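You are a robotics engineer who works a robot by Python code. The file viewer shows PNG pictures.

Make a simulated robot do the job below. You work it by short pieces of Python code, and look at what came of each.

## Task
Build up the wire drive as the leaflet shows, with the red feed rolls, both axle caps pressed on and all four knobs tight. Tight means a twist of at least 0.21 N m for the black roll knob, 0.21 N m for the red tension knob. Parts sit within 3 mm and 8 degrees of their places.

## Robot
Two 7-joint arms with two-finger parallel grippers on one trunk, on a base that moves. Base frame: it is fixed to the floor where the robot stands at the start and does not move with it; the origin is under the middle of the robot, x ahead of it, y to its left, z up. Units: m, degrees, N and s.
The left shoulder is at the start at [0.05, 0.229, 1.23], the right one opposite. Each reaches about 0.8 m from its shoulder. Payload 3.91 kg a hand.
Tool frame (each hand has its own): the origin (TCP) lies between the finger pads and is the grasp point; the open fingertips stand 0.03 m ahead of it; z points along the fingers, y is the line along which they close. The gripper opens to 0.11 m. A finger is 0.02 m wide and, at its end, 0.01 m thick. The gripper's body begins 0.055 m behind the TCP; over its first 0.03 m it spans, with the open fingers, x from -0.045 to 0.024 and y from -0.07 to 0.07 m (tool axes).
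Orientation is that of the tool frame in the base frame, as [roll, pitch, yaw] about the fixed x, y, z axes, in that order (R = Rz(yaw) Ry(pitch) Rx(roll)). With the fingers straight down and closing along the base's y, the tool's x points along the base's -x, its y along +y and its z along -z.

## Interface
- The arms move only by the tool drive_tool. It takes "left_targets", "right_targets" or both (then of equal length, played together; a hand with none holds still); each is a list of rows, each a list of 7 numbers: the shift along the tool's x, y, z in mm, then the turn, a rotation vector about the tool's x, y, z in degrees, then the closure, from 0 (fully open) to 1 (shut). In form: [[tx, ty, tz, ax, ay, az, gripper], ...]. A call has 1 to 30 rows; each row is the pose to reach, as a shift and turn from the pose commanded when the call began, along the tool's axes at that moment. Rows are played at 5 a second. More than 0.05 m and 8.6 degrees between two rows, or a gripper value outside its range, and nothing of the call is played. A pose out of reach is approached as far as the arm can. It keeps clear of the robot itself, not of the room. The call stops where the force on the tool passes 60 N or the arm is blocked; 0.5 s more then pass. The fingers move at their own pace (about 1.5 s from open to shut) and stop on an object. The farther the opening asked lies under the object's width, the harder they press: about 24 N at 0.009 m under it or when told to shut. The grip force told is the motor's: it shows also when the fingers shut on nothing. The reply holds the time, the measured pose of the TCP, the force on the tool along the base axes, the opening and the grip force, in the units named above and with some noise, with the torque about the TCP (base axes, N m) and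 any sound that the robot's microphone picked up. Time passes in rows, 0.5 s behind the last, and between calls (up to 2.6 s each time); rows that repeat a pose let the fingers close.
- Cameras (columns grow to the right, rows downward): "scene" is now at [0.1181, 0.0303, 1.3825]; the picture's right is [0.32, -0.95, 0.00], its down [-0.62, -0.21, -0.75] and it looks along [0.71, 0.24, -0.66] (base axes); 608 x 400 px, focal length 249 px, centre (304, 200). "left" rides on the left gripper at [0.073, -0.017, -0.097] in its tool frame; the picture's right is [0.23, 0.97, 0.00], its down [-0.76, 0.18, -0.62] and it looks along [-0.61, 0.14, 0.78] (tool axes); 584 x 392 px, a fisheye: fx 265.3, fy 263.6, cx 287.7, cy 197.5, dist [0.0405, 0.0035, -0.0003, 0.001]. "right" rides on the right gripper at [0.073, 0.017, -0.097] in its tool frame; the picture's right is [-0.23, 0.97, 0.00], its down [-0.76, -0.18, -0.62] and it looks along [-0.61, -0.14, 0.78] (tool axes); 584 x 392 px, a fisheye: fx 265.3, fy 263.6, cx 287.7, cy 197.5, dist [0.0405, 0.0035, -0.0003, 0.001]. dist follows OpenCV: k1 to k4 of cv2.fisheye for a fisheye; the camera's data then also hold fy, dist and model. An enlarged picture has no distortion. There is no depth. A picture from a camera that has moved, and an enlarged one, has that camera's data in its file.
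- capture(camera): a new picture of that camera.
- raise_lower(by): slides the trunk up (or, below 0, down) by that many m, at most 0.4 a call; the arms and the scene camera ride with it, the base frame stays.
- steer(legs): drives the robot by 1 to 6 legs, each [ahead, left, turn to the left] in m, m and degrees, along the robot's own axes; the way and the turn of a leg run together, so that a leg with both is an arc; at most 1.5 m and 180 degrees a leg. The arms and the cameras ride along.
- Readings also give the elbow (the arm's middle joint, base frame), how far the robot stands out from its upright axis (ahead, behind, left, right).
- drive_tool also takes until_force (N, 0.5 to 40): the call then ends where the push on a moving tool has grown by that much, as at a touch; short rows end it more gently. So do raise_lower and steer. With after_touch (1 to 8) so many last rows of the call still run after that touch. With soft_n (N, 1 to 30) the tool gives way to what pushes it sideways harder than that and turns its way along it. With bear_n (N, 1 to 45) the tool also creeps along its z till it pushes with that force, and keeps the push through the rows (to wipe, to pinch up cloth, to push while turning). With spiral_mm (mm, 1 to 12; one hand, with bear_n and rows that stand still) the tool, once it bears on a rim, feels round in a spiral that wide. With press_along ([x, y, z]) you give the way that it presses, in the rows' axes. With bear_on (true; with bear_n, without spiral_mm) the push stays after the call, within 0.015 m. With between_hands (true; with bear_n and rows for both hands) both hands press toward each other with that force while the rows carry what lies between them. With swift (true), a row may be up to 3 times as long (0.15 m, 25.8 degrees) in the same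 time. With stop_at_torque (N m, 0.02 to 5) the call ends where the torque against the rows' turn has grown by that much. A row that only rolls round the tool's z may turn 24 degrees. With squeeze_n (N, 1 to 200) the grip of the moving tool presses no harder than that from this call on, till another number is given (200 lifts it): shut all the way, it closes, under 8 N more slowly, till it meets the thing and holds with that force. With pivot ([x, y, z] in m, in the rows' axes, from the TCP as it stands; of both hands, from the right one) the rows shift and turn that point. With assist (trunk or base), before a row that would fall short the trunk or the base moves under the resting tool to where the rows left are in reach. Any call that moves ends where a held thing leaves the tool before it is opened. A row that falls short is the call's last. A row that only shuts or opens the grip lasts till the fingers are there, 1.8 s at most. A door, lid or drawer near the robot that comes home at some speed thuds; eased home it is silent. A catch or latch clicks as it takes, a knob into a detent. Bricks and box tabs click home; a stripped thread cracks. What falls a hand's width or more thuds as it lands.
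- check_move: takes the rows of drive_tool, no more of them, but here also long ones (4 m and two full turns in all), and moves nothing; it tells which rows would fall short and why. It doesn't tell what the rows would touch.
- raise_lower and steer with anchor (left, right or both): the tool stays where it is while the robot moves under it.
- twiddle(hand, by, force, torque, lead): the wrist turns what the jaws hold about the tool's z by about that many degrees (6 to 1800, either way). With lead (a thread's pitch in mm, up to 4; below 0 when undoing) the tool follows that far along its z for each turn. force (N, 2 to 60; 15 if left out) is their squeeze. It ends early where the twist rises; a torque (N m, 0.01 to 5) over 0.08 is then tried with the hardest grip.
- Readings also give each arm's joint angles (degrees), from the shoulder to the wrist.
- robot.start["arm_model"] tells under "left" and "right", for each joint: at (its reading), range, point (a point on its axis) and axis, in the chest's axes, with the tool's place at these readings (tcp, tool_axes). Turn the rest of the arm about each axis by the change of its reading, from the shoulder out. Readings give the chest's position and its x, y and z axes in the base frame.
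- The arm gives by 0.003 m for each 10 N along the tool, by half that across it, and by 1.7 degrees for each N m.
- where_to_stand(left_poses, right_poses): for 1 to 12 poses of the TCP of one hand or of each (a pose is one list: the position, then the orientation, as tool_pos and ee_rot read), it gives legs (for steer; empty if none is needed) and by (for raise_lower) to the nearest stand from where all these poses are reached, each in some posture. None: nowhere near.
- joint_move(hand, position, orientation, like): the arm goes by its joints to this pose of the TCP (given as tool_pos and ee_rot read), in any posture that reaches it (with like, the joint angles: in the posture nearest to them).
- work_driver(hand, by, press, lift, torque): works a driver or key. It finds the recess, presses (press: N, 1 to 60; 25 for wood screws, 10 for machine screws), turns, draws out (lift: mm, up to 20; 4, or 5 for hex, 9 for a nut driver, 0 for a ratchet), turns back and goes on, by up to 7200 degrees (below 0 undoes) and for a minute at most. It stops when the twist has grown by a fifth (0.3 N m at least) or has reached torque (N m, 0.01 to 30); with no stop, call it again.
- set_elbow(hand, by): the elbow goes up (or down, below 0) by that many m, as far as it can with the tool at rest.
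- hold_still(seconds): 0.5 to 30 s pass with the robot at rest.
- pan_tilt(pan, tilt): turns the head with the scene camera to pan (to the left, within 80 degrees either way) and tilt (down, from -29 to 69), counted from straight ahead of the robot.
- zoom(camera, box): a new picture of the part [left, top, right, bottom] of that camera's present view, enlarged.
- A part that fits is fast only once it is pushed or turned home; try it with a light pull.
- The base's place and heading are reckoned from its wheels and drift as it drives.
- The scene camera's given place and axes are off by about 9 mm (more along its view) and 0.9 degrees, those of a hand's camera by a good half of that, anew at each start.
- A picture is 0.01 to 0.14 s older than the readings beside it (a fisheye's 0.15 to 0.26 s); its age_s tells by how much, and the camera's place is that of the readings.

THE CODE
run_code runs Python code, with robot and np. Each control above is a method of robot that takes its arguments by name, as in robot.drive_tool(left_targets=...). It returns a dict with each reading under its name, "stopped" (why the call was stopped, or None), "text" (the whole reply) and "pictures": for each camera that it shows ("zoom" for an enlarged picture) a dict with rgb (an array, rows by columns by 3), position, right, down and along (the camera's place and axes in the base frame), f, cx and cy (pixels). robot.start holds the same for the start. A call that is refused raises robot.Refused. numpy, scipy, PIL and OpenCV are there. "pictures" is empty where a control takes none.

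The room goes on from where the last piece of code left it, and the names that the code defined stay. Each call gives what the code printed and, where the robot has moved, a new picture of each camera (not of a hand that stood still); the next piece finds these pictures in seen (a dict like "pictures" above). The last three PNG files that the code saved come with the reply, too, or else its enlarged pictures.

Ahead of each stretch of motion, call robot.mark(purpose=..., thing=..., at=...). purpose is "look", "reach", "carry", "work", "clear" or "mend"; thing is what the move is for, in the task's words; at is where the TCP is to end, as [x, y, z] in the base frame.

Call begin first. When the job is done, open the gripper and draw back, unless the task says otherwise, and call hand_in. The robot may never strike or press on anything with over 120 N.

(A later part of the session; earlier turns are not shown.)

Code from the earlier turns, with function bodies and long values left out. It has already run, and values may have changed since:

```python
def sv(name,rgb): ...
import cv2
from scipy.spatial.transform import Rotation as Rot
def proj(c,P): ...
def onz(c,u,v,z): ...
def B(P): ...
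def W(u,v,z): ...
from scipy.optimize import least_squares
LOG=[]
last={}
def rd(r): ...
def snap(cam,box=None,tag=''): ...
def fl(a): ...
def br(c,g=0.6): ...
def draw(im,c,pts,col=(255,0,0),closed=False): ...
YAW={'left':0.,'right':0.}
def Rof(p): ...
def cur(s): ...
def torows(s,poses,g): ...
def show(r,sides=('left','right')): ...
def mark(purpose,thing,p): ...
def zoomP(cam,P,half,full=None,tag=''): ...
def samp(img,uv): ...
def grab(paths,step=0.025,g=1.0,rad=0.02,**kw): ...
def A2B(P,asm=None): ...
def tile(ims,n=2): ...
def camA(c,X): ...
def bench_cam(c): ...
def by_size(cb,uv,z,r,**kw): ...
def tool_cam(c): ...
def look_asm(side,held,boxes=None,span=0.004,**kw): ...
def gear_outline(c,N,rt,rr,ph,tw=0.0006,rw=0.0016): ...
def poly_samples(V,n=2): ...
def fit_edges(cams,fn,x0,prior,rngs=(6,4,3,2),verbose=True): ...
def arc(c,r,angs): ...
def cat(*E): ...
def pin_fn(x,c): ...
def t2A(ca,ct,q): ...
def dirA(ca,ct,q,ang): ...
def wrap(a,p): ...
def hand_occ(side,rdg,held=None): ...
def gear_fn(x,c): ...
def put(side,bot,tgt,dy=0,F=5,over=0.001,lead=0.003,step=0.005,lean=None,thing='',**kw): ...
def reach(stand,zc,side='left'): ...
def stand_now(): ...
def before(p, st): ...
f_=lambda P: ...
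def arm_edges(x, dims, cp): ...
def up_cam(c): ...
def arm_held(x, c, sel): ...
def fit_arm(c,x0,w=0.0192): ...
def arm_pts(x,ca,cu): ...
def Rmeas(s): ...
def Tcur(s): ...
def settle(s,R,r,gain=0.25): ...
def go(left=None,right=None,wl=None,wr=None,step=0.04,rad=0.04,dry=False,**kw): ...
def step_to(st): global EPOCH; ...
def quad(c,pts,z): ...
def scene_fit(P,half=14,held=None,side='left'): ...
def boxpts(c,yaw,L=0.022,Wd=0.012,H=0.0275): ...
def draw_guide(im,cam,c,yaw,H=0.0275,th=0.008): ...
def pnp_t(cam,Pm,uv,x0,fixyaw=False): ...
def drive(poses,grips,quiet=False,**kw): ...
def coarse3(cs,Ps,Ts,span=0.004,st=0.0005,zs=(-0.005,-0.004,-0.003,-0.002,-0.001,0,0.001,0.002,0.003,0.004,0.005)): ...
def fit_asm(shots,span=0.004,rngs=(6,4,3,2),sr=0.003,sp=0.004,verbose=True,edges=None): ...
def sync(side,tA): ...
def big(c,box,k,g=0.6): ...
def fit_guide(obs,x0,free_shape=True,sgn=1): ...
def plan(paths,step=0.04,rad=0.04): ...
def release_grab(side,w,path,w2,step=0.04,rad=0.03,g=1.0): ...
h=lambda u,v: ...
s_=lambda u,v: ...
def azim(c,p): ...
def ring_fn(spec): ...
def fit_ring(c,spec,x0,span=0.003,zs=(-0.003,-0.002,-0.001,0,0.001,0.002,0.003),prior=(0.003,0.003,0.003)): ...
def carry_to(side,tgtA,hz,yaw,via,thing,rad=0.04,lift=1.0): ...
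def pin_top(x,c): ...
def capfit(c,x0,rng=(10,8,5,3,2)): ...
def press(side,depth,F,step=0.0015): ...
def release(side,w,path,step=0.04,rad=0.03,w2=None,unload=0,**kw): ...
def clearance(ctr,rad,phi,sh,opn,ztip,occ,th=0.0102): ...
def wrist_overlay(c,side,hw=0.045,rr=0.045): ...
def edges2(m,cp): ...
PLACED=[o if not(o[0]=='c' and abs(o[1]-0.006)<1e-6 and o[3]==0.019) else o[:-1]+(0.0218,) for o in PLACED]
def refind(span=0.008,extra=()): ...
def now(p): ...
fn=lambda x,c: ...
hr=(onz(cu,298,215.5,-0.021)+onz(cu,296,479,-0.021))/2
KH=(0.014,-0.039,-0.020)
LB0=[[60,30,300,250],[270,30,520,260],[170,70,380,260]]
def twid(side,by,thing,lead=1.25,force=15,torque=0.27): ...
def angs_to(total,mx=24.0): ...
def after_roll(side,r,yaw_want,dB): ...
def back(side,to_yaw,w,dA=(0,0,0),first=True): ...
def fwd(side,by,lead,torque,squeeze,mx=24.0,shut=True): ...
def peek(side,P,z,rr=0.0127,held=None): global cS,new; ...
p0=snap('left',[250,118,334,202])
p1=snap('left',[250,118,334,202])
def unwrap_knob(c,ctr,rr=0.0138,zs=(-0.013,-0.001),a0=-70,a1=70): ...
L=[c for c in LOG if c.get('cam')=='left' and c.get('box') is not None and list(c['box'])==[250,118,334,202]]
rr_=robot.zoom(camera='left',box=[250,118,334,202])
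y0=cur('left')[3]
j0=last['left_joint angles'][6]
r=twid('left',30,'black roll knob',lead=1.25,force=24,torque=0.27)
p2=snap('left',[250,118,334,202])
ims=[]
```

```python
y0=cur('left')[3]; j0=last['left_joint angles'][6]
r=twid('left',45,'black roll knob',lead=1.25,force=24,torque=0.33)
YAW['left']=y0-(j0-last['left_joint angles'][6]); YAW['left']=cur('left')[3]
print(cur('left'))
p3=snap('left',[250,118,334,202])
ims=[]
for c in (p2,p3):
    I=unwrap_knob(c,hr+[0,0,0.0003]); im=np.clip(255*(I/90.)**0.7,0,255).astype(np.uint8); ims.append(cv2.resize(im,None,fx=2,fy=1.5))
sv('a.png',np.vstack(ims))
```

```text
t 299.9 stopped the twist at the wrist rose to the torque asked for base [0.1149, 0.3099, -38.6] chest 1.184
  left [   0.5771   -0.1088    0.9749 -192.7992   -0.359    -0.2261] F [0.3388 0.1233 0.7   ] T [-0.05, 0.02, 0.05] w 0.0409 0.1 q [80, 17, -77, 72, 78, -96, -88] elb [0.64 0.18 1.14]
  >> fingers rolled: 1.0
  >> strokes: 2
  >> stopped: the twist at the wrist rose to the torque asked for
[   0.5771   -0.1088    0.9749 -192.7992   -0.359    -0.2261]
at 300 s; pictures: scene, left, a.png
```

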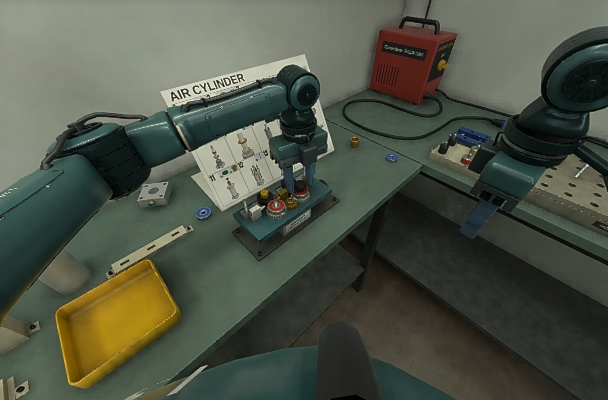

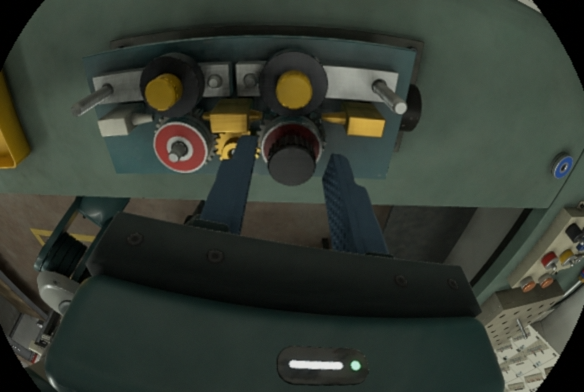

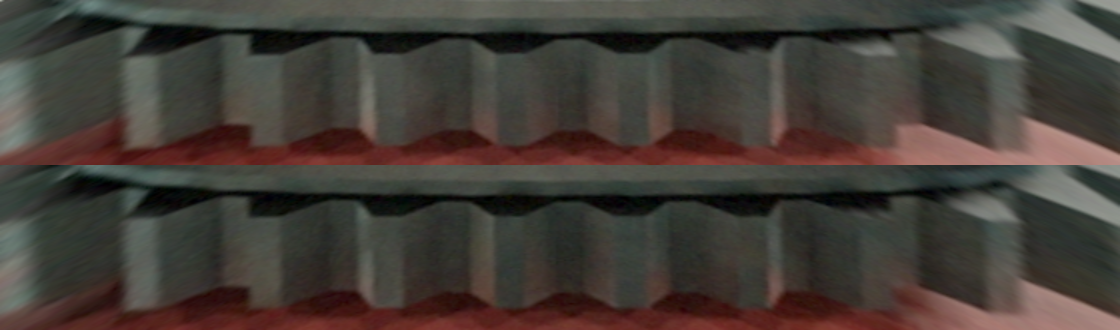

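```python
PLACED.append(('c',0.006,-0.036,0.014,0.022,0.042))
cs,X,views=look_asm('left',None,LB0); ca=camA(cs[2],X); cu=up_cam(cs[2]); tA=t2A(ca,cu,[0,0,0]); print('tool',tA); sync('left',tA)
k2=now((0.673,0.685)); print(k2, stand_now())
q=cur('left'); print(q)
path=[(q[0],q[1],1.03,q[3]+8),(0.66,0.20,1.055,-110),(0.67,0.52,1.055,-35),(k2[0],k2[1],0.99,-15),(k2[0],k2[1],0.868+0.021+0.035,-15)]
go(left=path,wl=0.046,dry=True,step=0.045)
go(left=path+[(k2[0],k2[1],0.868+0.019,-15)],wl=0.046,dry=True,step=0.045)
```

```text
plate fit left [ 0.68 -1.42  1.1 ] [ 0.01  0.06 -0.07] sd [0.15 0.13 0.09] good 356 of 377
tool [ 0.0064 -0.0363  0.0641]
[0.6696 0.6845] [  0.185    0.2739 -52.3   ]
[   0.5776   -0.1101    0.9761 -192.7992   -0.359    -0.2261]
29 rows: left hand would fall short: row 24, 25, 26, 27, 28, 29 (row 24: joint 2, 6 at its end (1 is at the shoulder); short by 0.006 m and 1.0 degrees; another posture of the arm reaches the last pose; with assist the robot looks for a place from which the rows are in reach)
30 rows: left hand would fall short: row 25, 26, 27, 28, 29, 30 (row 25: joint 2, 6 at its end (1 is at the shoulder); short by 0.043 m and 5.0 degrees; another posture of the arm reaches the last pose; with assist the robot looks for a place from which the rows are in reach)
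at 300 s; pictures: scene, 549_zoom.png, 550_zoom.png, 551_zoom.png
```

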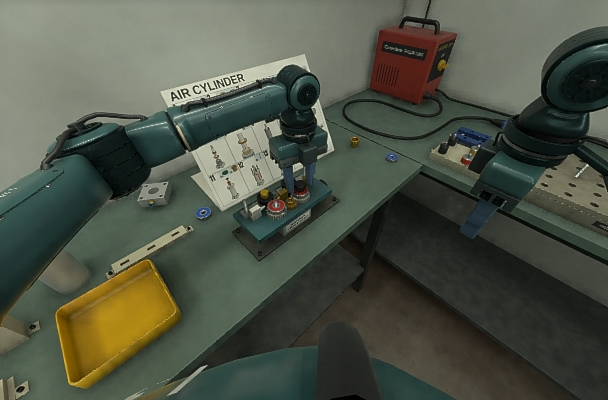

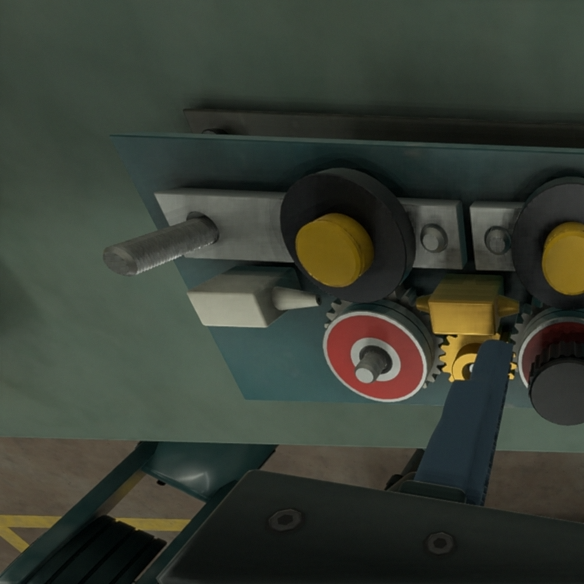

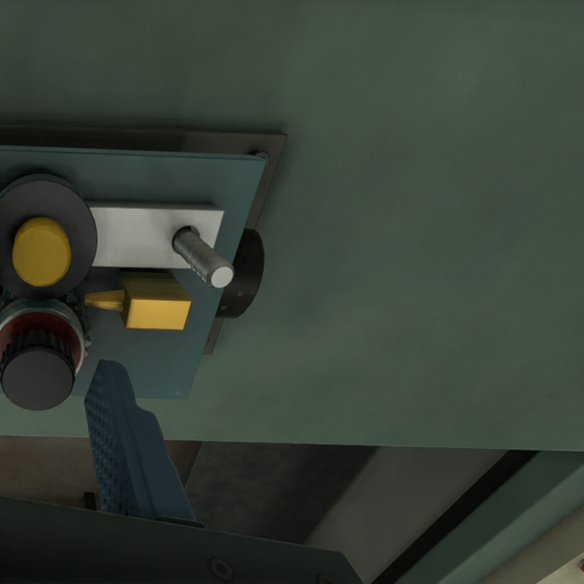

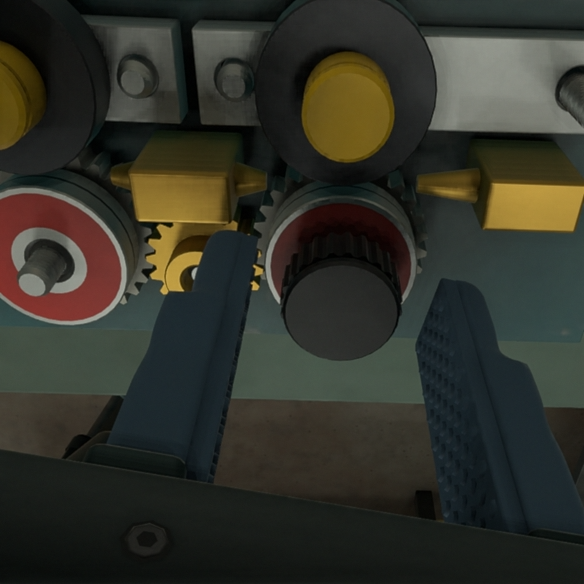

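```python
for y in (-120,-90,-60,-30,20,60):
  for bow in (0.67,0.74):
    path=[(q[0],q[1],1.03,q[3]+8),(0.66,0.20,1.055,q[3]+(y-q[3])*0.45),(bow,0.52,1.055,q[3]+(y-q[3])*0.85),(k2[0]+(bow-0.67)*0.4,k2[1],0.99,y),(k2[0],k2[1],0.868+0.021+0.035,y)]
    print(y,bow,end=' '); go(left=path+[(k2[0],k2[1],0.868+0.019,y)],wl=0.046,dry=True,step=0.045)
```

```text
-120 0.67 25 rows: left hand would fall short: row 20, 21, 22, 23, 24, 25 (row 20: joint 2, 6 at its end (1 is at the shoulder); short by 0.045 m and 3.0 degrees; another posture of the arm reaches the last pose; with assist the robot looks for a place from which the rows are in reach)
-120 0.74 25 rows: every row is in reach
-90 0.67 25 rows: left hand would fall short: row 20, 21, 22, 23, 24, 25 (row 20: joint 2, 6 at its end (1 is at the shoulder); short by 0.045 m and 4.0 degrees; another posture of the arm reaches the last pose; with assist the robot looks for a place from which the rows are in reach)
-90 0.74 25 rows: every row is in reach
-60 0.67 25 rows: left hand would fall short: row 20, 21, 22, 23, 24, 25 (row 20: joint 2, 6 at its end (1 is at the shoulder); short by 0.045 m and 5.0 degrees; another posture of the arm reaches the last pose; with assist the robot looks for a place from which the rows are in reach)
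-60 0.74 25 rows: every row is in reach
-30 0.67 27 rows: left hand would fall short: row 22, 23, 24, 25, 26, 27 (row 22: joint 2, 6 at its end (1 is at the shoulder); short by 0.034 m and 5.0 degrees; another posture of the arm reaches the last pose; with assist the robot looks for a place from which the rows are in reach)
-30 0.74 27 rows: every row is in reach
20 0.67 33 rows: left hand would fall short: row 23, 24, 25, 26, 27, 28, 29, 30 (row 23: joint 7 at its end (1 is at the shoulder); short by 0.015 m and 159.0 degrees; another posture of the arm reaches the last pose; with assist the robot looks for a place from which the rows are in reach)
20 0.74 33 rows: left hand would fall short: row 23, 24, 25, 26, 27, 28, 29, 30 (row 23: joint 7 at its end (1 is at the shoulder); short by 0.016 m and 162.0 degrees; another posture of the arm reaches the last pose; with assist the robot looks for a place from which the rows are in reach)
60 0.67 38 rows: left hand would fall short: row 20, 21, 22, 23, 24, 25, 26, 27, 28, 29, 30 (row 20: joint 7 at its end (1 is at the shoulder); short by 0.009 m and 133.0 degrees; another posture of the arm reaches the last pose; with assist the robot looks for a place from which the rows are in reach)
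60 0.74 38 rows: left hand would fall short: row 20, 21, 22, 23, 24, 25, 26, 27, 28, 29, 30 (row 20: joint 6, 7 at its end (1 is at the shoulder); short by 0.011 m and 138.0 degrees; another posture of the arm reaches the last pose; with assist the robot looks for a place from which the rows are in reach)
at 300 s; pictures: scene
```

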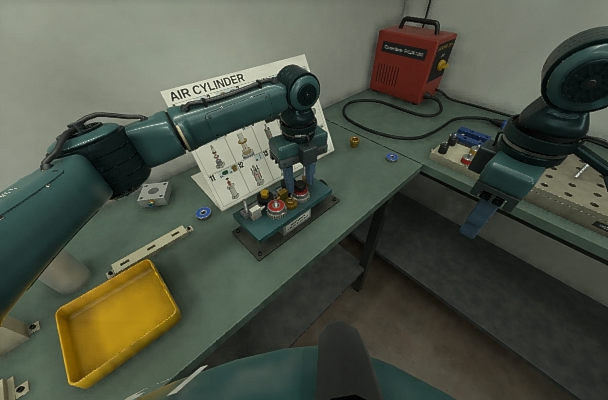

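```python
def find_views(P,n=4):
    out=[]
    for c in LOG:
        if 'rgb' not in c or 'position' not in c: continue
        d=P-np.array(c['position']); z=d@c['along']
        if z<0.05: continue
        p=proj(c,P); H,Wd=c['rgb'].shape[:2]
        if 40<p[0]<Wd-40 and 30<p[1]<H-30: out.append((c['f']/np.linalg.norm(d),c.get('id'),c.get('cam'),c.get('epoch'),np.round(p)))
    return sorted(out,key=lambda x:-x[0])
V=find_views(W(0.673,0.685,0.868))
for v in V[:14]: print(v)
ims=[]
for v in [V[i] for i in (0,1,2,4)]:
    c=LOG[v[1]]; im=br(c).copy(); cv2.circle(im,tuple(int(x) for x in v[4]),5,(255,0,0),1); ims.append(im)
sv('a.png',tile(ims))
```

```text
(np.float64(3193.005426294747), 112, 'left', 2, array([525., 521.]))
(np.float64(1365.7824704280806), 7, 'left', 0, array([417., 440.]))
(np.float64(1167.0149270774727), 99, 'scene', 0, array([ 60., 121.]))
(np.float64(1167.0149270774727), 100, 'scene', 0, array([ 60., 121.]))
(np.float64(1167.0149270774727), 101, 'scene', 0, array([ 60., 121.]))
(np.float64(1123.0026057872913), 225, 'left', 2, array([300., 258.]))
(np.float64(1053.0799099782428), 13, 'scene', 0, array([379., 146.]))
(np.float64(925.9902462534834), 106, 'left', 2, array([ 73., 514.]))
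(np.float64(908.1893246988878), 104, 'left', 2, array([353., 135.]))
(np.float64(776.2913859595859), 57, 'left', 1, array([124., 349.]))
(np.float64(633.4769042832557), 16, 'left', 1, array([465.,  80.]))
(np.float64(497.7910281694873), 4, 'left', 0, array([330., 207.]))
(np.float64(302.07055930358746), 293, 'left', 4, array([511., 313.]))
(np.float64(289.67612281468126), 60, 'right', 1, array([337., 354.]))
at 300 s; pictures: a.png
```

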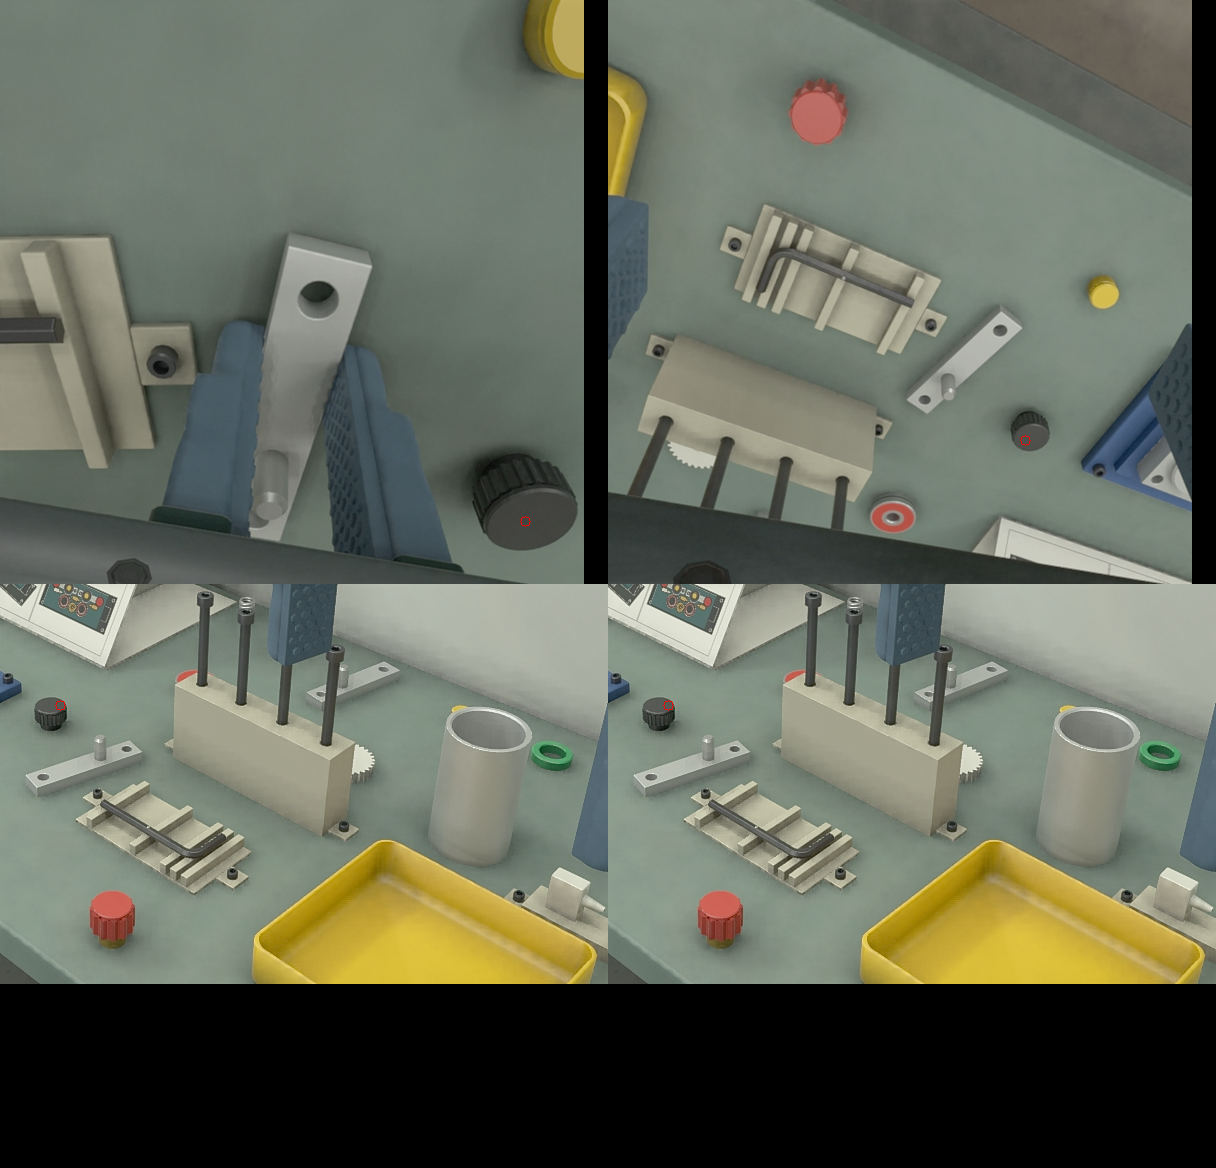

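```python
y=-60
path=[(q[0],q[1],1.03,q[3]+4),(0.66,0.20,1.055,-130),(0.74,0.52,1.06,-80),(0.715,0.635,1.05,-65),(k2[0]+0.012,k2[1],0.98,y),(k2[0],k2[1],0.868+0.021+0.035,y)]
ok=go(left=path+[(k2[0],k2[1],0.868+0.019,y)],wl=0.046,dry=True,step=0.045)
if ok:
    mark("reach","black roll knob",path[-1]); r=go(left=path,wl=0.046,step=0.045)
    full=snap('left'); c=zoomP('left',W(k2[0],k2[1],0.862),42,full); cb=bench_cam(c)
    im=br(c,0.5).copy(); draw(im,cb,arc([k2[0],k2[1],0.870],0.0127,range(0,360,6))[0],(0,255,0),True); sv('a.png',im)
```

```text
26 rows: every row is in reach
t 306.1 stopped None base [0.1149, 0.3099, -38.6] chest 1.1827
  left [  0.6704   0.6848   0.9241 -60.1      0.0217   0.0124] F [-0.3151 -0.0261  0.4   ] T [0.0, -0.02, -0.01] w 0.0459 0.0 q [71, 145, -106, 101, 102, -61, -58] elb [0.41 0.68 1.26]
  >> left joints allow a turn about the tool's z of: [110.0, -260.0]
at 306 s; pictures: scene, left, a.png
```

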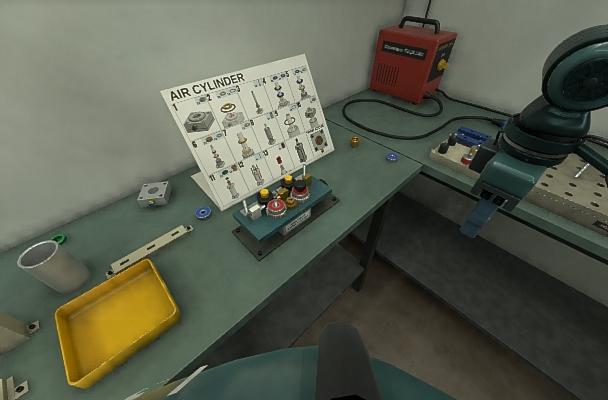

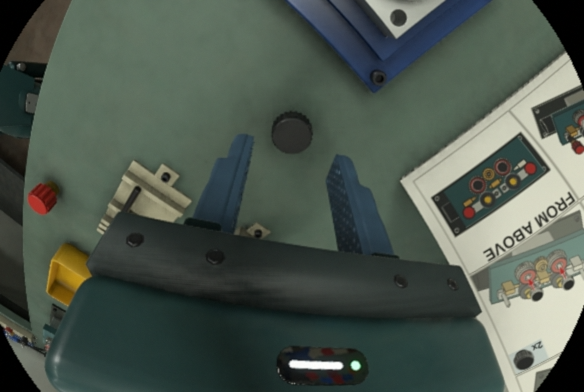

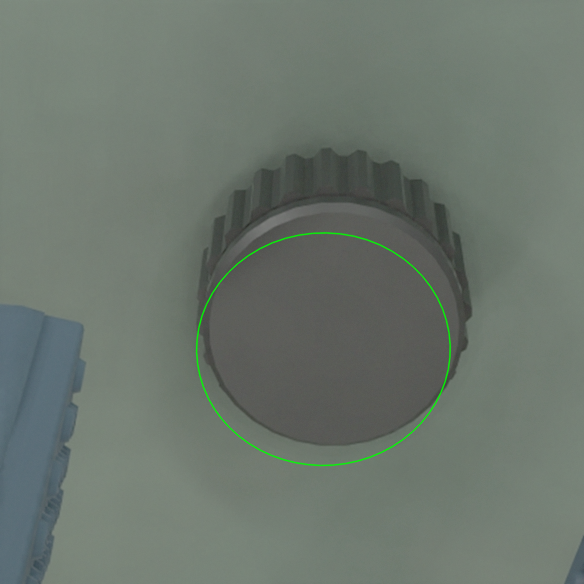

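```python
pts=[(334,215),(332,444),(209,330),(459,335)]
for z in (0.868,0.870):
    Q=np.array([onz(cb,u,v,z) for u,v in pts]); s=least_squares(lambda x:np.linalg.norm(Q[:,:2]-x[:2],axis=1)-x[2],[*Q.mean(0)[:2],0.0127]); print(z,s.x,s.fun)
ctr=np.array([*s.x[:2],0.870])
cS,vs=scene_fit([0.006,-0.02,0.025],half=16,held=None); im2=br(cS,0.55).copy(); draw(im2,cS,arc([0.006,-0.036,0.042],0.0127,range(0,360,6))[0],(0,255,0),True)
im=br(c,0.5).copy(); draw(im,cb,arc(ctr,0.0127,range(0,360,6))[0],(0,255,0),True)
sv('a.png',tile([im,im2]))
```

```text
0.868 [0.6696 0.6861 0.0125] [-0.0001 -0.0001  0.0001  0.0001]
0.87 [0.6689 0.6868 0.0124] [-0.0001 -0.0001  0.0001  0.0001]
plate fit scene [-1.57  0.03  0.38] [-0.13 -0.2   0.17] sd [0.53 0.37 0.57] good 296 of 354
at 306 s; pictures: a.png
```

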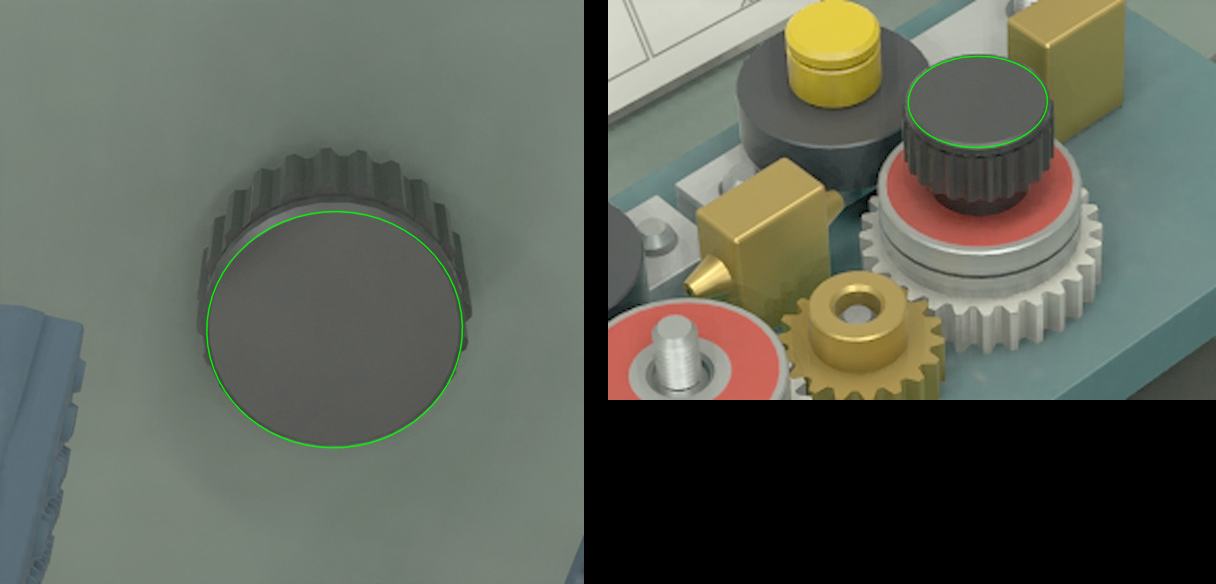

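```python
g=(0.6692,0.6865,0.889,-60)
mark("reach","black roll knob",g); r=grab({'left':[(g[0],g[1],0.905,-60),g]},squeeze_n=200)
w=float(r['left_grip_width'])
if 0.024<w<0.030:
    q=cur('left'); T=A2B([0.006,0.036,0.083])
    path=[(q[0],q[1],0.93,-60),(q[0]+0.012,q[1]-0.002,0.98,-58),(0.715,0.635,1.055,-50),(0.74,0.52,1.065,-35),(0.66,0.20,1.06,15),(T[0],T[1],1.04,45),(*T,48)]
    if go(left=path,dry=True,step=0.045):
        mark("carry","black roll knob",path[-1]); r=go(left=path,step=0.045)
        cs,X,views=look_asm('left',KH,LB0); ca=camA(cs[2],X); cu=up_cam(cs[2]); tA=t2A(ca,cu,[0,0,0]); print('tool',tA)
        new=snap('left',[250,118,334,202]); u=up_cam(new); im=br(new,0.5).copy(); draw(im,u,arc(hr,0.0125,range(0,360,6))[0],(0,255,0),True)
        sv('a.png',tile([im,views[2] if len(views)>2 else views[-1]]))
```

```text
t 308.0 stopped None base [0.1149, 0.3099, -38.6] chest 1.1833
  left [  0.6697   0.6864   0.8894 -60.      -0.0342   0.0092] F [-0.3838 -0.7299  0.2   ] T [0.0, -0.03, -0.02] w 0.0262 23.5 q [67, 140, -114, 99, 106, -50, -58] elb [0.43 0.67 1.27]
  >> left joints allow a turn about the tool's z of: [110.0, -260.0]
24 rows: left hand would fall short: row 21, 22, 23, 24 (row 21: joint 1, 2 at its end (1 is at the shoulder); short by 0.018 m and 2.0 degrees; another posture of the arm reaches the last pose; with assist the robot looks for a place from which the rows are in reach)
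at 308 s; pictures: scene, left
```

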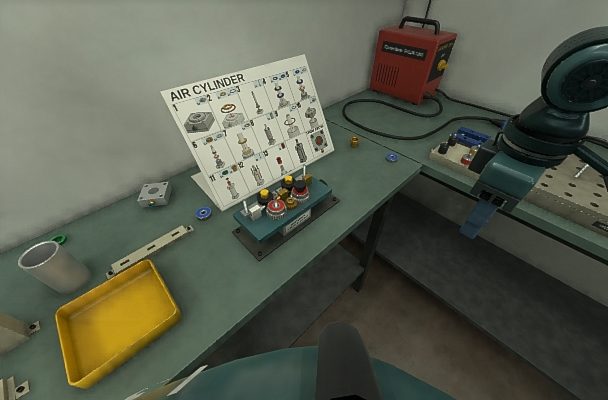

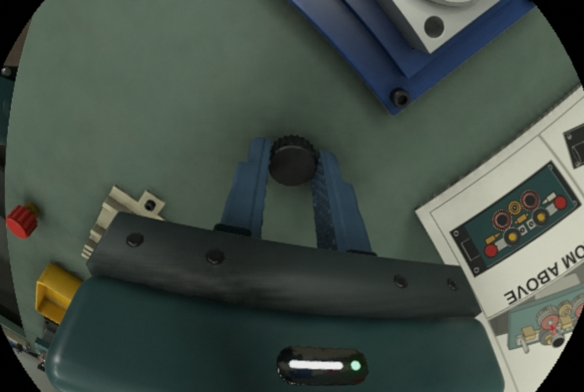

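```python
q=cur('left'); T=A2B([0.006,0.036,0.083])
def carry_path(yend,bow,mid,zz=1.06):
    f=lambda k:q[3]+(yend-q[3])*k
    return [(q[0],q[1],0.93,f(0)),(q[0]+0.012,q[1]-0.002,0.98,f(0.02)),(bow-0.025,0.635,1.055,f(0.1)),(bow,0.52,1.065,f(0.25)),(mid,0.20,zz,f(0.7)),(T[0],T[1],1.04,f(0.97)),(*T,yend)]
for yend in (48,20,-20):
    for bow,mid in ((0.74,0.66),(0.70,0.62),(0.74,0.72),(0.70,0.68),(0.74,0.60)):
        print(yend,bow,mid,end=' '); go(left=carry_path(yend,bow,mid),dry=True,step=0.045)
```

```text
48 0.74 0.66 24 rows: left hand would fall short: row 21, 22, 23, 24 (row 21: joint 1, 2 at its end (1 is at the shoulder); short by 0.018 m and 2.0 degrees; another posture of the arm reaches the last pose; with assist the robot looks for a place from which the rows are in reach)
48 0.7 0.62 23 rows: left hand would fall short: row 5, 6, 7, 8, 9, 10, 11, 12, 13, 14, 15, 16, 17, 18, 19, 20, 21, 22, 23 (row 5: joint 2, 5 at its end (1 is at the shoulder); short by 0.043 m and 5.0 degrees; another posture of the arm reaches the last pose; with assist the robot looks for a place from which the rows are in reach)
48 0.74 0.72 24 rows: left hand would fall short: row 21, 22, 23, 24 (row 21: joint 1, 2 at its end (1 is at the shoulder); short by 0.018 m and 2.0 degrees; another posture of the arm reaches the last pose; with assist the robot looks for a place from which the rows are in reach)
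48 0.7 0.68 24 rows: left hand would fall short: row 5, 6, 7, 8, 9, 10, 11, 12, 13, 14, 15, 16, 17, 18, 19, 20, 21, 22, 23, 24 (row 5: joint 2, 5 at its end (1 is at the shoulder); short by 0.034 m and 4.0 degrees; another posture of the arm reaches the last pose; with assist the robot looks for a place from which the rows are in reach)
48 0.74 0.6 24 rows: left hand would fall short: row 21, 22, 23, 24 (row 21: joint 1, 2 at its end (1 is at the shoulder); short by 0.019 m and 2.0 degrees; another posture of the arm reaches the last pose; with assist the robot looks for a place from which the rows are in reach)
20 0.74 0.66 24 rows: left hand would fall short: row 21, 22, 23, 24 (row 21: joint 1, 2 at its end (1 is at the shoulder); short by 0.018 m and 2.0 degrees; another posture of the arm reaches the last pose; with assist the robot looks for a place from which the rows are in reach)
20 0.7 0.62 23 rows: left hand would fall short: row 5, 6, 7, 8, 9, 10, 11, 12, 13, 14, 15, 16, 17, 18, 19, 20, 21, 22, 23 (row 5: joint 2, 5 at its end (1 is at the shoulder); short by 0.043 m and 4.0 degrees; another posture of the arm reaches the last pose; with assist the robot looks for a place from which the rows are in reach)
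20 0.74 0.72 24 rows: left hand would fall short: row 21, 22, 23, 24 (row 21: joint 1, 2 at its end (1 is at the shoulder); short by 0.018 m and 1.0 degrees; another posture of the arm reaches the last pose; with assist the robot looks for a place from which the rows are in reach)
20 0.7 0.68 24 rows: left hand would fall short: row 5, 6, 7, 8, 9, 10, 11, 12, 13, 14, 15, 16, 17, 18, 19, 20, 21, 22, 23, 24 (row 5: joint 2, 5 at its end (1 is at the shoulder); short by 0.034 m and 3.0 degrees; another posture of the arm reaches the last pose; with assist the robot looks for a place from which the rows are in reach)
20 0.74 0.6 24 rows: left hand would fall short: row 21, 22, 23, 24 (row 21: joint 1, 2 at its end (1 is at the shoulder); short by 0.019 m and 2.0 degrees; another posture of the arm reaches the last pose; with assist the robot looks for a place from which the rows are in reach)
-20 0.74 0.66 24 rows: left hand would fall short: row 21, 22, 23, 24 (row 21: joint 1, 2 at its end (1 is at the shoulder); short by 0.018 m and 1.0 degrees; another posture of the arm reaches the last pose; with assist the robot looks for a place from which the rows are in reach)
-20 0.7 0.62 23 rows: left hand would fall short: row 5, 6, 7, 8, 9, 10, 11, 12, 13, 14, 15, 16, 17, 18, 19, 20, 21, 22, 23 (row 5: joint 2, 5 at its end (1 is at the shoulder); short by 0.043 m and 2.0 degrees; another posture of the arm reaches the last pose; with assist the robot looks for a place from which the rows are in reach)
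-20 0.74 0.72 24 rows: left hand would fall short: row 21, 22, 23, 24 (row 21: joint 1, 2 at its end (1 is at the shoulder); short by 0.018 m and 1.0 degrees; another posture of the arm reaches the last pose; with assist the robot looks for a place from which the rows are in reach)
-20 0.7 0.68 24 rows: left hand would fall short: row 5, 6, 7, 8, 9, 10, 11, 12, 13, 14, 15, 16, 17, 18, 19, 20, 21, 22, 23, 24 (row 5: joint 2, 5 at its end (1 is at the shoulder); short by 0.034 m and 1.0 degrees; another posture of the arm reaches the last pose; with assist the robot looks for a place from which the rows are in reach)
-20 0.74 0.6 24 rows: left hand would fall short: row 21, 22, 23, 24 (row 21: joint 1, 2 at its end (1 is at the shoulder); short by 0.019 m and 1.0 degrees; another posture of the arm reaches the last pose; with assist the robot looks for a place from which the rows are in reach)
at 308 s; pictures: scene
```

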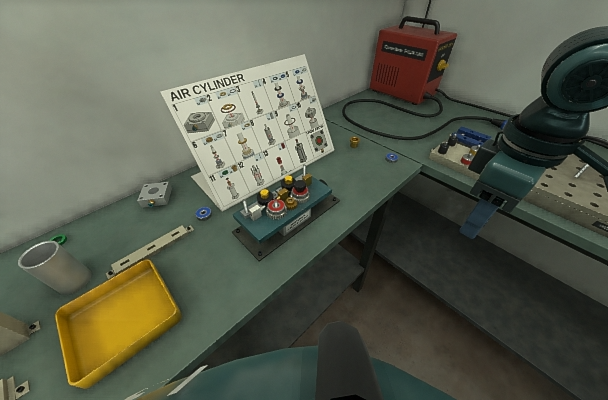

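```python
def carry_path(yend,bow,mid,zz,ze):
    f=lambda k:q[3]+(yend-q[3])*k
    return [(q[0],q[1],0.93,f(0)),(q[0]+0.012,q[1]-0.002,0.98,f(0.02)),(bow-0.025,0.635,1.055,f(0.1)),(bow,0.52,1.065,f(0.25)),(*mid,zz,f(0.7)),(T[0],T[1],ze,f(0.97)),(*T,yend)]
for mid,zz,ze in (((0.66,0.2),1.02,1.02),((0.62,0.15),1.01,1.015),((0.72,0.25),1.02,1.015),((0.66,0.2),1.10,1.04),((0.66,0.2),1.15,1.08),((0.58,0.2),1.02,1.02)):
    for step in (0.045,0.036):
        print(mid,zz,ze,step,end=' '); go(left=carry_path(48,0.74,mid,zz,ze),dry=True,step=step)
print(robot.start['arm_model']['left'])
```

```text
(0.66, 0.2) 1.02 1.02 0.045 23 rows: left hand would fall short: row 20, 21, 22, 23 (row 20: joint 1, 2 at its end (1 is at the shoulder); short by 0.005 m and 0.0 degrees; another posture of the arm reaches the last pose; with assist the robot looks for a place from which the rows are in reach)
(0.66, 0.2) 1.02 1.02 0.036 28 rows: left hand would fall short: row 25, 26, 27, 28 (row 25: joint 1, 2 at its end (1 is at the shoulder); short by 0.013 m and 1.0 degrees; another posture of the arm reaches the last pose; with assist the robot looks for a place from which the rows are in reach)
(0.62, 0.15) 1.01 1.015 0.045 23 rows: left hand would fall short: row 20, 21, 22, 23 (row 20: joint 1, 2 at its end (1 is at the shoulder); short by 0.005 m and 1.0 degrees; another posture of the arm reaches the last pose; with assist the robot looks for a place from which the rows are in reach)
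(0.62, 0.15) 1.01 1.015 0.036 28 rows: left hand would fall short: row 25, 26, 27, 28 (row 25: joint 1, 2 at its end (1 is at the shoulder); short by 0.011 m and 2.0 degrees; another posture of the arm reaches the last pose; with assist the robot looks for a place from which the rows are in reach)
(0.72, 0.25) 1.02 1.015 0.045 24 rows: left hand would fall short: row 21, 22, 23, 24 (row 21: joint 1, 2 at its end (1 is at the shoulder); short by 0.004 m and 0.0 degrees; another posture of the arm reaches the last pose; with assist the robot looks for a place from which the rows are in reach)
(0.72, 0.25) 1.02 1.015 0.036 29 rows: left hand would fall short: row 26, 27, 28, 29 (row 26: joint 1, 2 at its end (1 is at the shoulder); short by 0.013 m and 1.0 degrees; another posture of the arm reaches the last pose; with assist the robot looks for a place from which the rows are in reach)
(0.66, 0.2) 1.1 1.04 0.045 24 rows: left hand would fall short: row 21, 22, 23, 24 (row 21: joint 1, 2 at its end (1 is at the shoulder); short by 0.019 m and 2.0 degrees; another posture of the arm reaches the last pose; with assist the robot looks for a place from which the rows are in reach)
(0.66, 0.2) 1.1 1.04 0.036 29 rows: left hand would fall short: row 26, 27, 28, 29 (row 26: joint 1, 2 at its end (1 is at the shoulder); short by 0.028 m and 3.0 degrees; another posture of the arm reaches the last pose; with assist the robot looks for a place from which the rows are in reach)
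(0.66, 0.2) 1.15 1.08 0.045 25 rows: left hand would fall short: row 21, 22, 23, 24, 25 (row 21: joint 1, 2 at its end (1 is at the shoulder); short by 0.008 m and 1.0 degrees; another posture of the arm reaches the last pose; with assist the robot looks for a place from which the rows are in reach)
(0.66, 0.2) 1.15 1.08 0.036 30 rows: left hand would fall short: row 26, 27, 28, 29, 30 (row 26: joint 1, 2 at its end (1 is at the shoulder); short by 0.023 m and 2.0 degrees; another posture of the arm reaches the last pose; with assist the robot looks for a place from which the rows are in reach)
(0.58, 0.2) 1.02 1.02 0.045 24 rows: left hand would fall short: row 21, 22, 23, 24 (row 21: joint 1, 2 at its end (1 is at the shoulder); short by 0.008 m and 1.0 degrees; another posture of the arm reaches the last pose; with assist the robot looks for a place from which the rows are in reach)
(0.58, 0.2) 1.02 1.02 0.036 29 rows: left hand would fall short: row 26, 27, 28, 29 (row 26: joint 1, 2 at its end (1 is at the shoulder); short by 0.016 m and 2.0 degrees; another posture of the arm reaches the last pose; with assist the robot looks for a place from which the rows are in reach)
{'at': [-5.6, 127.6, 31.81, 121.17, -46.21, 88.29, -136.72], 'range': [[-66.0, 170.0], [-23.0, 147.0], [-147.0, 147.0], [2.0, 144.0], [-164.0, 164.0], [-115.0, 115.0], [-172.0, 172.0]], 'point': [[0.05, 0.1646, 0.0], [0.05, 0.229, 0.0], [0.0555, 0.3027, 0.0565], [0.0862, 0.4682, 0.1949], [0.1663, 0.4126, 0.2059], [0.3147, 0.2728, 0.1998], [0.3147, 0.2728, 0.1448]], 'axis': [[0.0, -1.0, 0.0], [0.9952, 0.0, -0.0976], [-0.0596, -0.7923, -0.6072], [0.4588, 0.5185, -0.7215], [-0.7277, 0.6852, 0.0297], [0.6855, 0.7281, 0.0001], [-0.0002, 0.0001, 1.0]], 'slides': [False, False, False, False, False, False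, False], 'tcp': [0.3147, 0.2728, 0.0098], 'tool_axes': [[-1.0, -0.0001, -0.0002], [-0.0001, 1.0, -0.0001], [0.0002, -0.0001, -1.0]]}
at 308 s; pictures: scene
```

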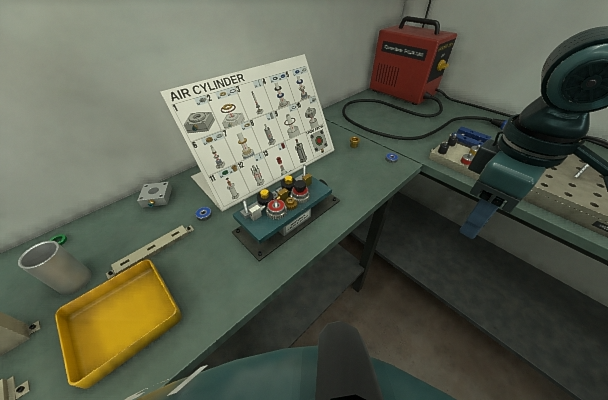

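```python
path=[(q[0],q[1],0.93,-60),(q[0]+0.012,q[1]-0.002,0.98,-58),(0.715,0.635,1.055,-48),(0.74,0.52,1.065,-30),(0.70,0.33,1.06,0)]
if go(left=path,dry=True,step=0.045):
    mark("carry","black roll knob",(*T,48)); r=go(left=path,step=0.045)
    rest=[(0.65,0.17,1.05,22),(T[0],T[1],1.03,46),(*T,48)]
    ok=go(left=rest,dry=True,step=0.045)
```

```text
14 rows: every row is in reach
t 311.1 stopped None base [0.1149, 0.3099, -38.6] chest 1.1835
  left [ 0.7001  0.3301  1.06   -0.025  -0.0249  0.05  ] F [-0.0474 -0.1943  0.1   ] T [-0.02, 0.0, 0.02] w 0.0262 24.3 q [24, 127, -34, 126, 116, -68, 64] elb [0.56 0.57 1.36]
  >> left joints allow a turn about the tool's z of: [240.0, -120.0]
13 rows: every row is in reach
at 311 s; pictures: scene, left
```

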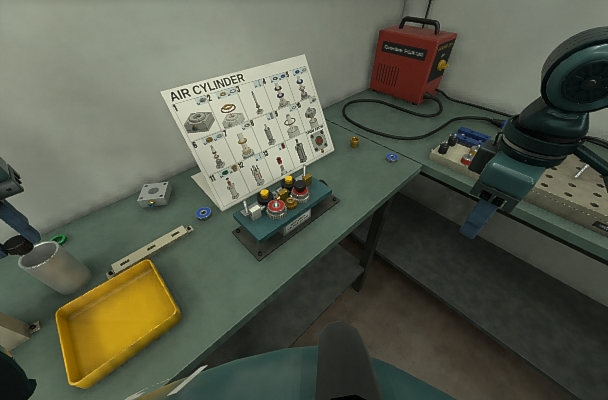

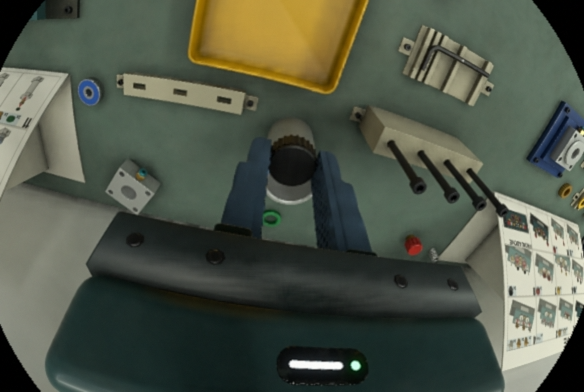

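```python
T2=A2B([0.006,0.036,0.058])
go(left=rest+[(*T2,48)],dry=True,step=0.045)
PP=plan({'left':rest+[(*T2,48)]},0.045,0.04)['left']; PP=np.vstack([PP]+[PP[-1]-np.array([0,0,0,a,0,0]) for a in range(24,320,24)])
print(len(PP),robot.check_move(left_targets=torows('left',PP,1.0))['text'])
far1=snap('left',[390,215,460,285]); sv('a.png',br(far1,0.6))
```

```text
13 rows: every row is in reach
26 left hand would fall short: row 23, 24, 25, 26 (row 23: joint 3, 7 at its end (1 is at the shoulder); short by 0.001 m and 93.0 degrees; another posture of the arm reaches the last pose; with assist the robot looks for a place from which the rows are in reach)
at 311 s; pictures: scene, a.png
```

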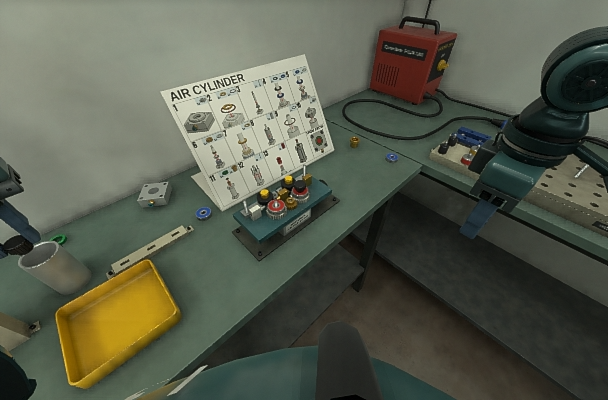

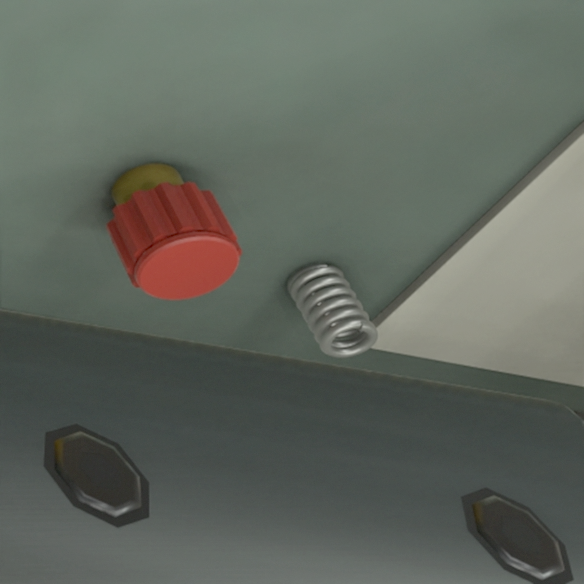

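```python
AM=robot.start['arm_model']['left']; AT=np.array(AM['at']); RNG=np.array(AM['range'])
def fk(qq,chest=None,head=None):
    R=np.eye(3); t=np.zeros(3); pts=[]
    for i in range(7):
        p=np.array(AM['point'][i]); a=np.array(AM['axis'][i]); a=a/np.linalg.norm(a); Ri=Rot.from_rotvec(a*np.radians(qq[i]-AT[i])).as_matrix()
        pts.append(R@p+t); t=R@(p-Ri@p)+t; R=R@Ri
    pos=R@np.array(AM['tcp'])+t; ax=R@np.array(AM['tool_axes']).T
    C=Rot.from_euler('z',last['robot x, y, heading'][2] if head is None else head,degrees=True).as_matrix(); c0=last['chest position'] if chest is None else chest
    return c0+C@pos,C@ax,[c0+C@p for p in pts]
qn=last['left_joint angles']; pos,ax,pts=fk(qn); print(B(pos),cur('left'),B(pts[3]),np.degrees(Rot.from_matrix(ax.T@Rof(cur('left'))).magnitude()))
def ik(p,q0,ez,**kw):
    def f(x):
        pos,ax,pts=fk(x,**kw); return np.r_[(pos-W(*p[:3]))*1000,np.degrees(Rot.from_matrix(ax.T@Rof(p)).as_rotvec())*3,(pts[3][2]-ez)*300,(x-q0)*0.002]
    s=least_squares(f,q0); return s.x,np.abs(s.fun[:7]).max(),B(fk(s.x,**kw)[2][3])
x=qn.copy()
for ez in np.arange(1.36,1.08,-0.02):
    x,e,el=ik(cur('left'),x,ez); print(round(ez,2),np.round(x).astype(int),round(e,2),el.round(2),'OUT' if ((x<RNG[:,0])|(x>RNG[:,1])).any() else '')
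```

```text
[0.7017 0.3314 1.0588] [ 0.7001  0.3301  1.06   -0.025  -0.0249  0.05  ] [0.564  0.577  1.3528] 0.15403409820651048
1.36 [ 22 128 -33 126 117 -67  64] 0.0 [0.56 0.57 1.36] 
1.34 [ 27 125 -34 126 114 -71  66] 0.0 [0.57 0.58 1.34] 
1.32 [ 31 121 -35 126 112 -75  68] 0.0 [0.57 0.59 1.32] 
1.3 [ 36 118 -37 126 109 -79  69] 0.0 [0.58 0.6  1.3 ] 
1.28 [ 42 114 -40 126 107 -83  71] 0.0 [0.58 0.61 1.28] 
1.26 [ 49 111 -45 126 105 -87  72] 0.0 [0.59 0.61 1.26] 
1.24 [ 58 109 -50 126 103 -91  73] 0.0 [0.59 0.61 1.24] 
1.22 [ 68 107 -58 126 101 -95  74] 0.0 [0.6  0.61 1.22] 
1.2 [ 81 105 -69 126  99 -99  75] 0.0 [0.6  0.61 1.2 ] 
1.18 [  97  104  -82  126   98 -103   75] 0.0 [0.61 0.61 1.18] 
1.16 [ 114  104  -96  126   96 -107   76] 0.0 [0.61 0.6  1.16] 
1.14 [ 130  105 -109  126   94 -111   76] 0.0 [0.61 0.6  1.14] 
1.12 [ 144  106 -121  126   92 -116   76] 0.0 [0.62 0.59 1.12] OUT
1.1 [ 156  109 -130  126   90 -120   76] 0.0 [0.62 0.58 1.1 ] OUT
1.08 [ 165  112 -136  126   88 -125   76] 0.0 [0.62 0.57 1.08] OUT
at 311 s; pictures: none, as the robot has not moved
```

```python
mark("carry","black roll knob",(*T,48))
keep=last['left_tool_pos'].copy(); r=rd(robot.set_elbow(hand='left',by=-0.155)); last['left_tool_pos']=0.5*(keep+last['left_tool_pos']); show(r,['left'])
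PP=plan({'left':rest+[(*T2,48)]},0.045,0.04)['left']; PP=np.vstack([PP]+[PP[-1]-np.array([0,0,0,a,0,0]) for a in range(24,300,24)])
txt=robot.check_move(left_targets=torows('left',PP,1.0))['text']; print(txt)
if txt=='every row is in reach':
    r=go(left=rest,step=0.045)
    cs,X,views=look_asm('left',KH,LB0); ca=camA(cs[2],X); cu=up_cam(cs[2]); tA=t2A(ca,cu,[0,0,0]); print('tool',tA)
    new=snap('left',[250,118,334,202]); u=up_cam(new); im=br(new,0.5).copy(); draw(im,u,arc(hr,0.0125,range(0,360,6))[0],(0,255,0),True)
    sv('a.png',tile([im,views[2] if len(views)>2 else views[-1]]))
```

```text
t 313.1 stopped None base [0.1149, 0.3099, -38.6] chest 1.1853
  left [ 0.7004  0.3305  1.06   -0.025  -0.0249  0.05  ] F [ 0.1445  0.1706 -1.4   ] T [0.0, 0.0, 0.01] w 0.0262 23.8 q [82, 105, -69, 126, 99, -99, 74] elb [0.6  0.61 1.2 ]
left hand would fall short: row 23, 24, 25 (row 23: joint 3, 7 at its end (1 is at the shoulder); short by 0.001 m and 93.0 degrees; another posture of the arm reaches the last pose; with assist the robot looks for a place from which the rows are in reach)
at 313 s; pictures: scene
```

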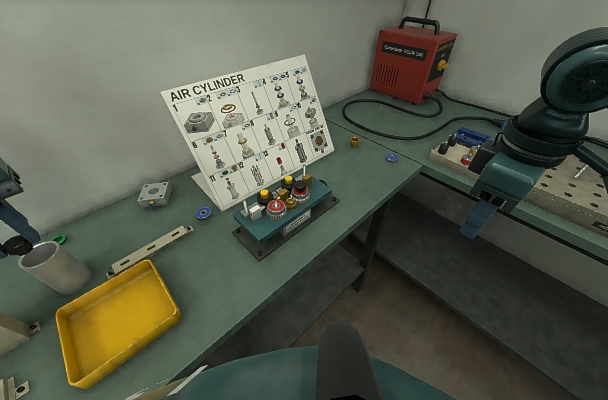

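```python
def torows(s,poses,g):
    t,R=Tcur(s); g=np.broadcast_to(g,(len(poses),)); out=[]; prev=np.zeros(3)
    for p,gi in zip(poses,g):
        rv=np.degrees(Rot.from_matrix(R.T@Rof(p)).as_rotvec()); n=np.linalg.norm(rv)
        if n>1e-6:
            alt=rv*(1-360/n)
            if np.linalg.norm(alt-prev)<np.linalg.norm(rv-prev): rv=alt
        prev=rv; out.append(fl(np.r_[R.T@(W(*p[:3])-t)*1000,rv,gi]))
    return out
txt=robot.check_move(left_targets=torows('left',PP,1.0))['text']; print(txt)
if txt=='every row is in reach':
    r=go(left=rest,step=0.045)
    cs,X,views=look_asm('left',KH,LB0); ca=camA(cs[2],X); cu=up_cam(cs[2]); tA=t2A(ca,cu,[0,0,0]); print('tool',tA)
    new=snap('left',[250,118,334,202]); u=up_cam(new); im=br(new,0.5).copy(); draw(im,u,arc(hr,0.0125,range(0,360,6))[0],(0,255,0),True)
    sv('a.png',tile([im,views[2] if len(views)>2 else views[-1]]))
```

```text
every row is in reach
t 316.0 stopped None base [0.1149, 0.3099, -38.6] chest 1.1903
  left [ 0.5783 -0.0379  0.995  47.925  -0.0017  0.0353] F [-0.8744  0.2132  0.    ] T [0.01, 0.03, 0.02] w 0.0262 24.1 q [79, 30, -76, 92, 81, -99, 160] elb [0.68 0.24 1.14]
  >> left joints allow a turn about the tool's z of: [330.0, -10.0]
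plate fit left [0.41 0.2  2.2 ] [-0.28  0.32  0.12] sd [0.22 0.19 0.11] good 287 of 323
tool [0.0052 0.0357 0.0846]
at 316 s; pictures: scene, left, a.png
```

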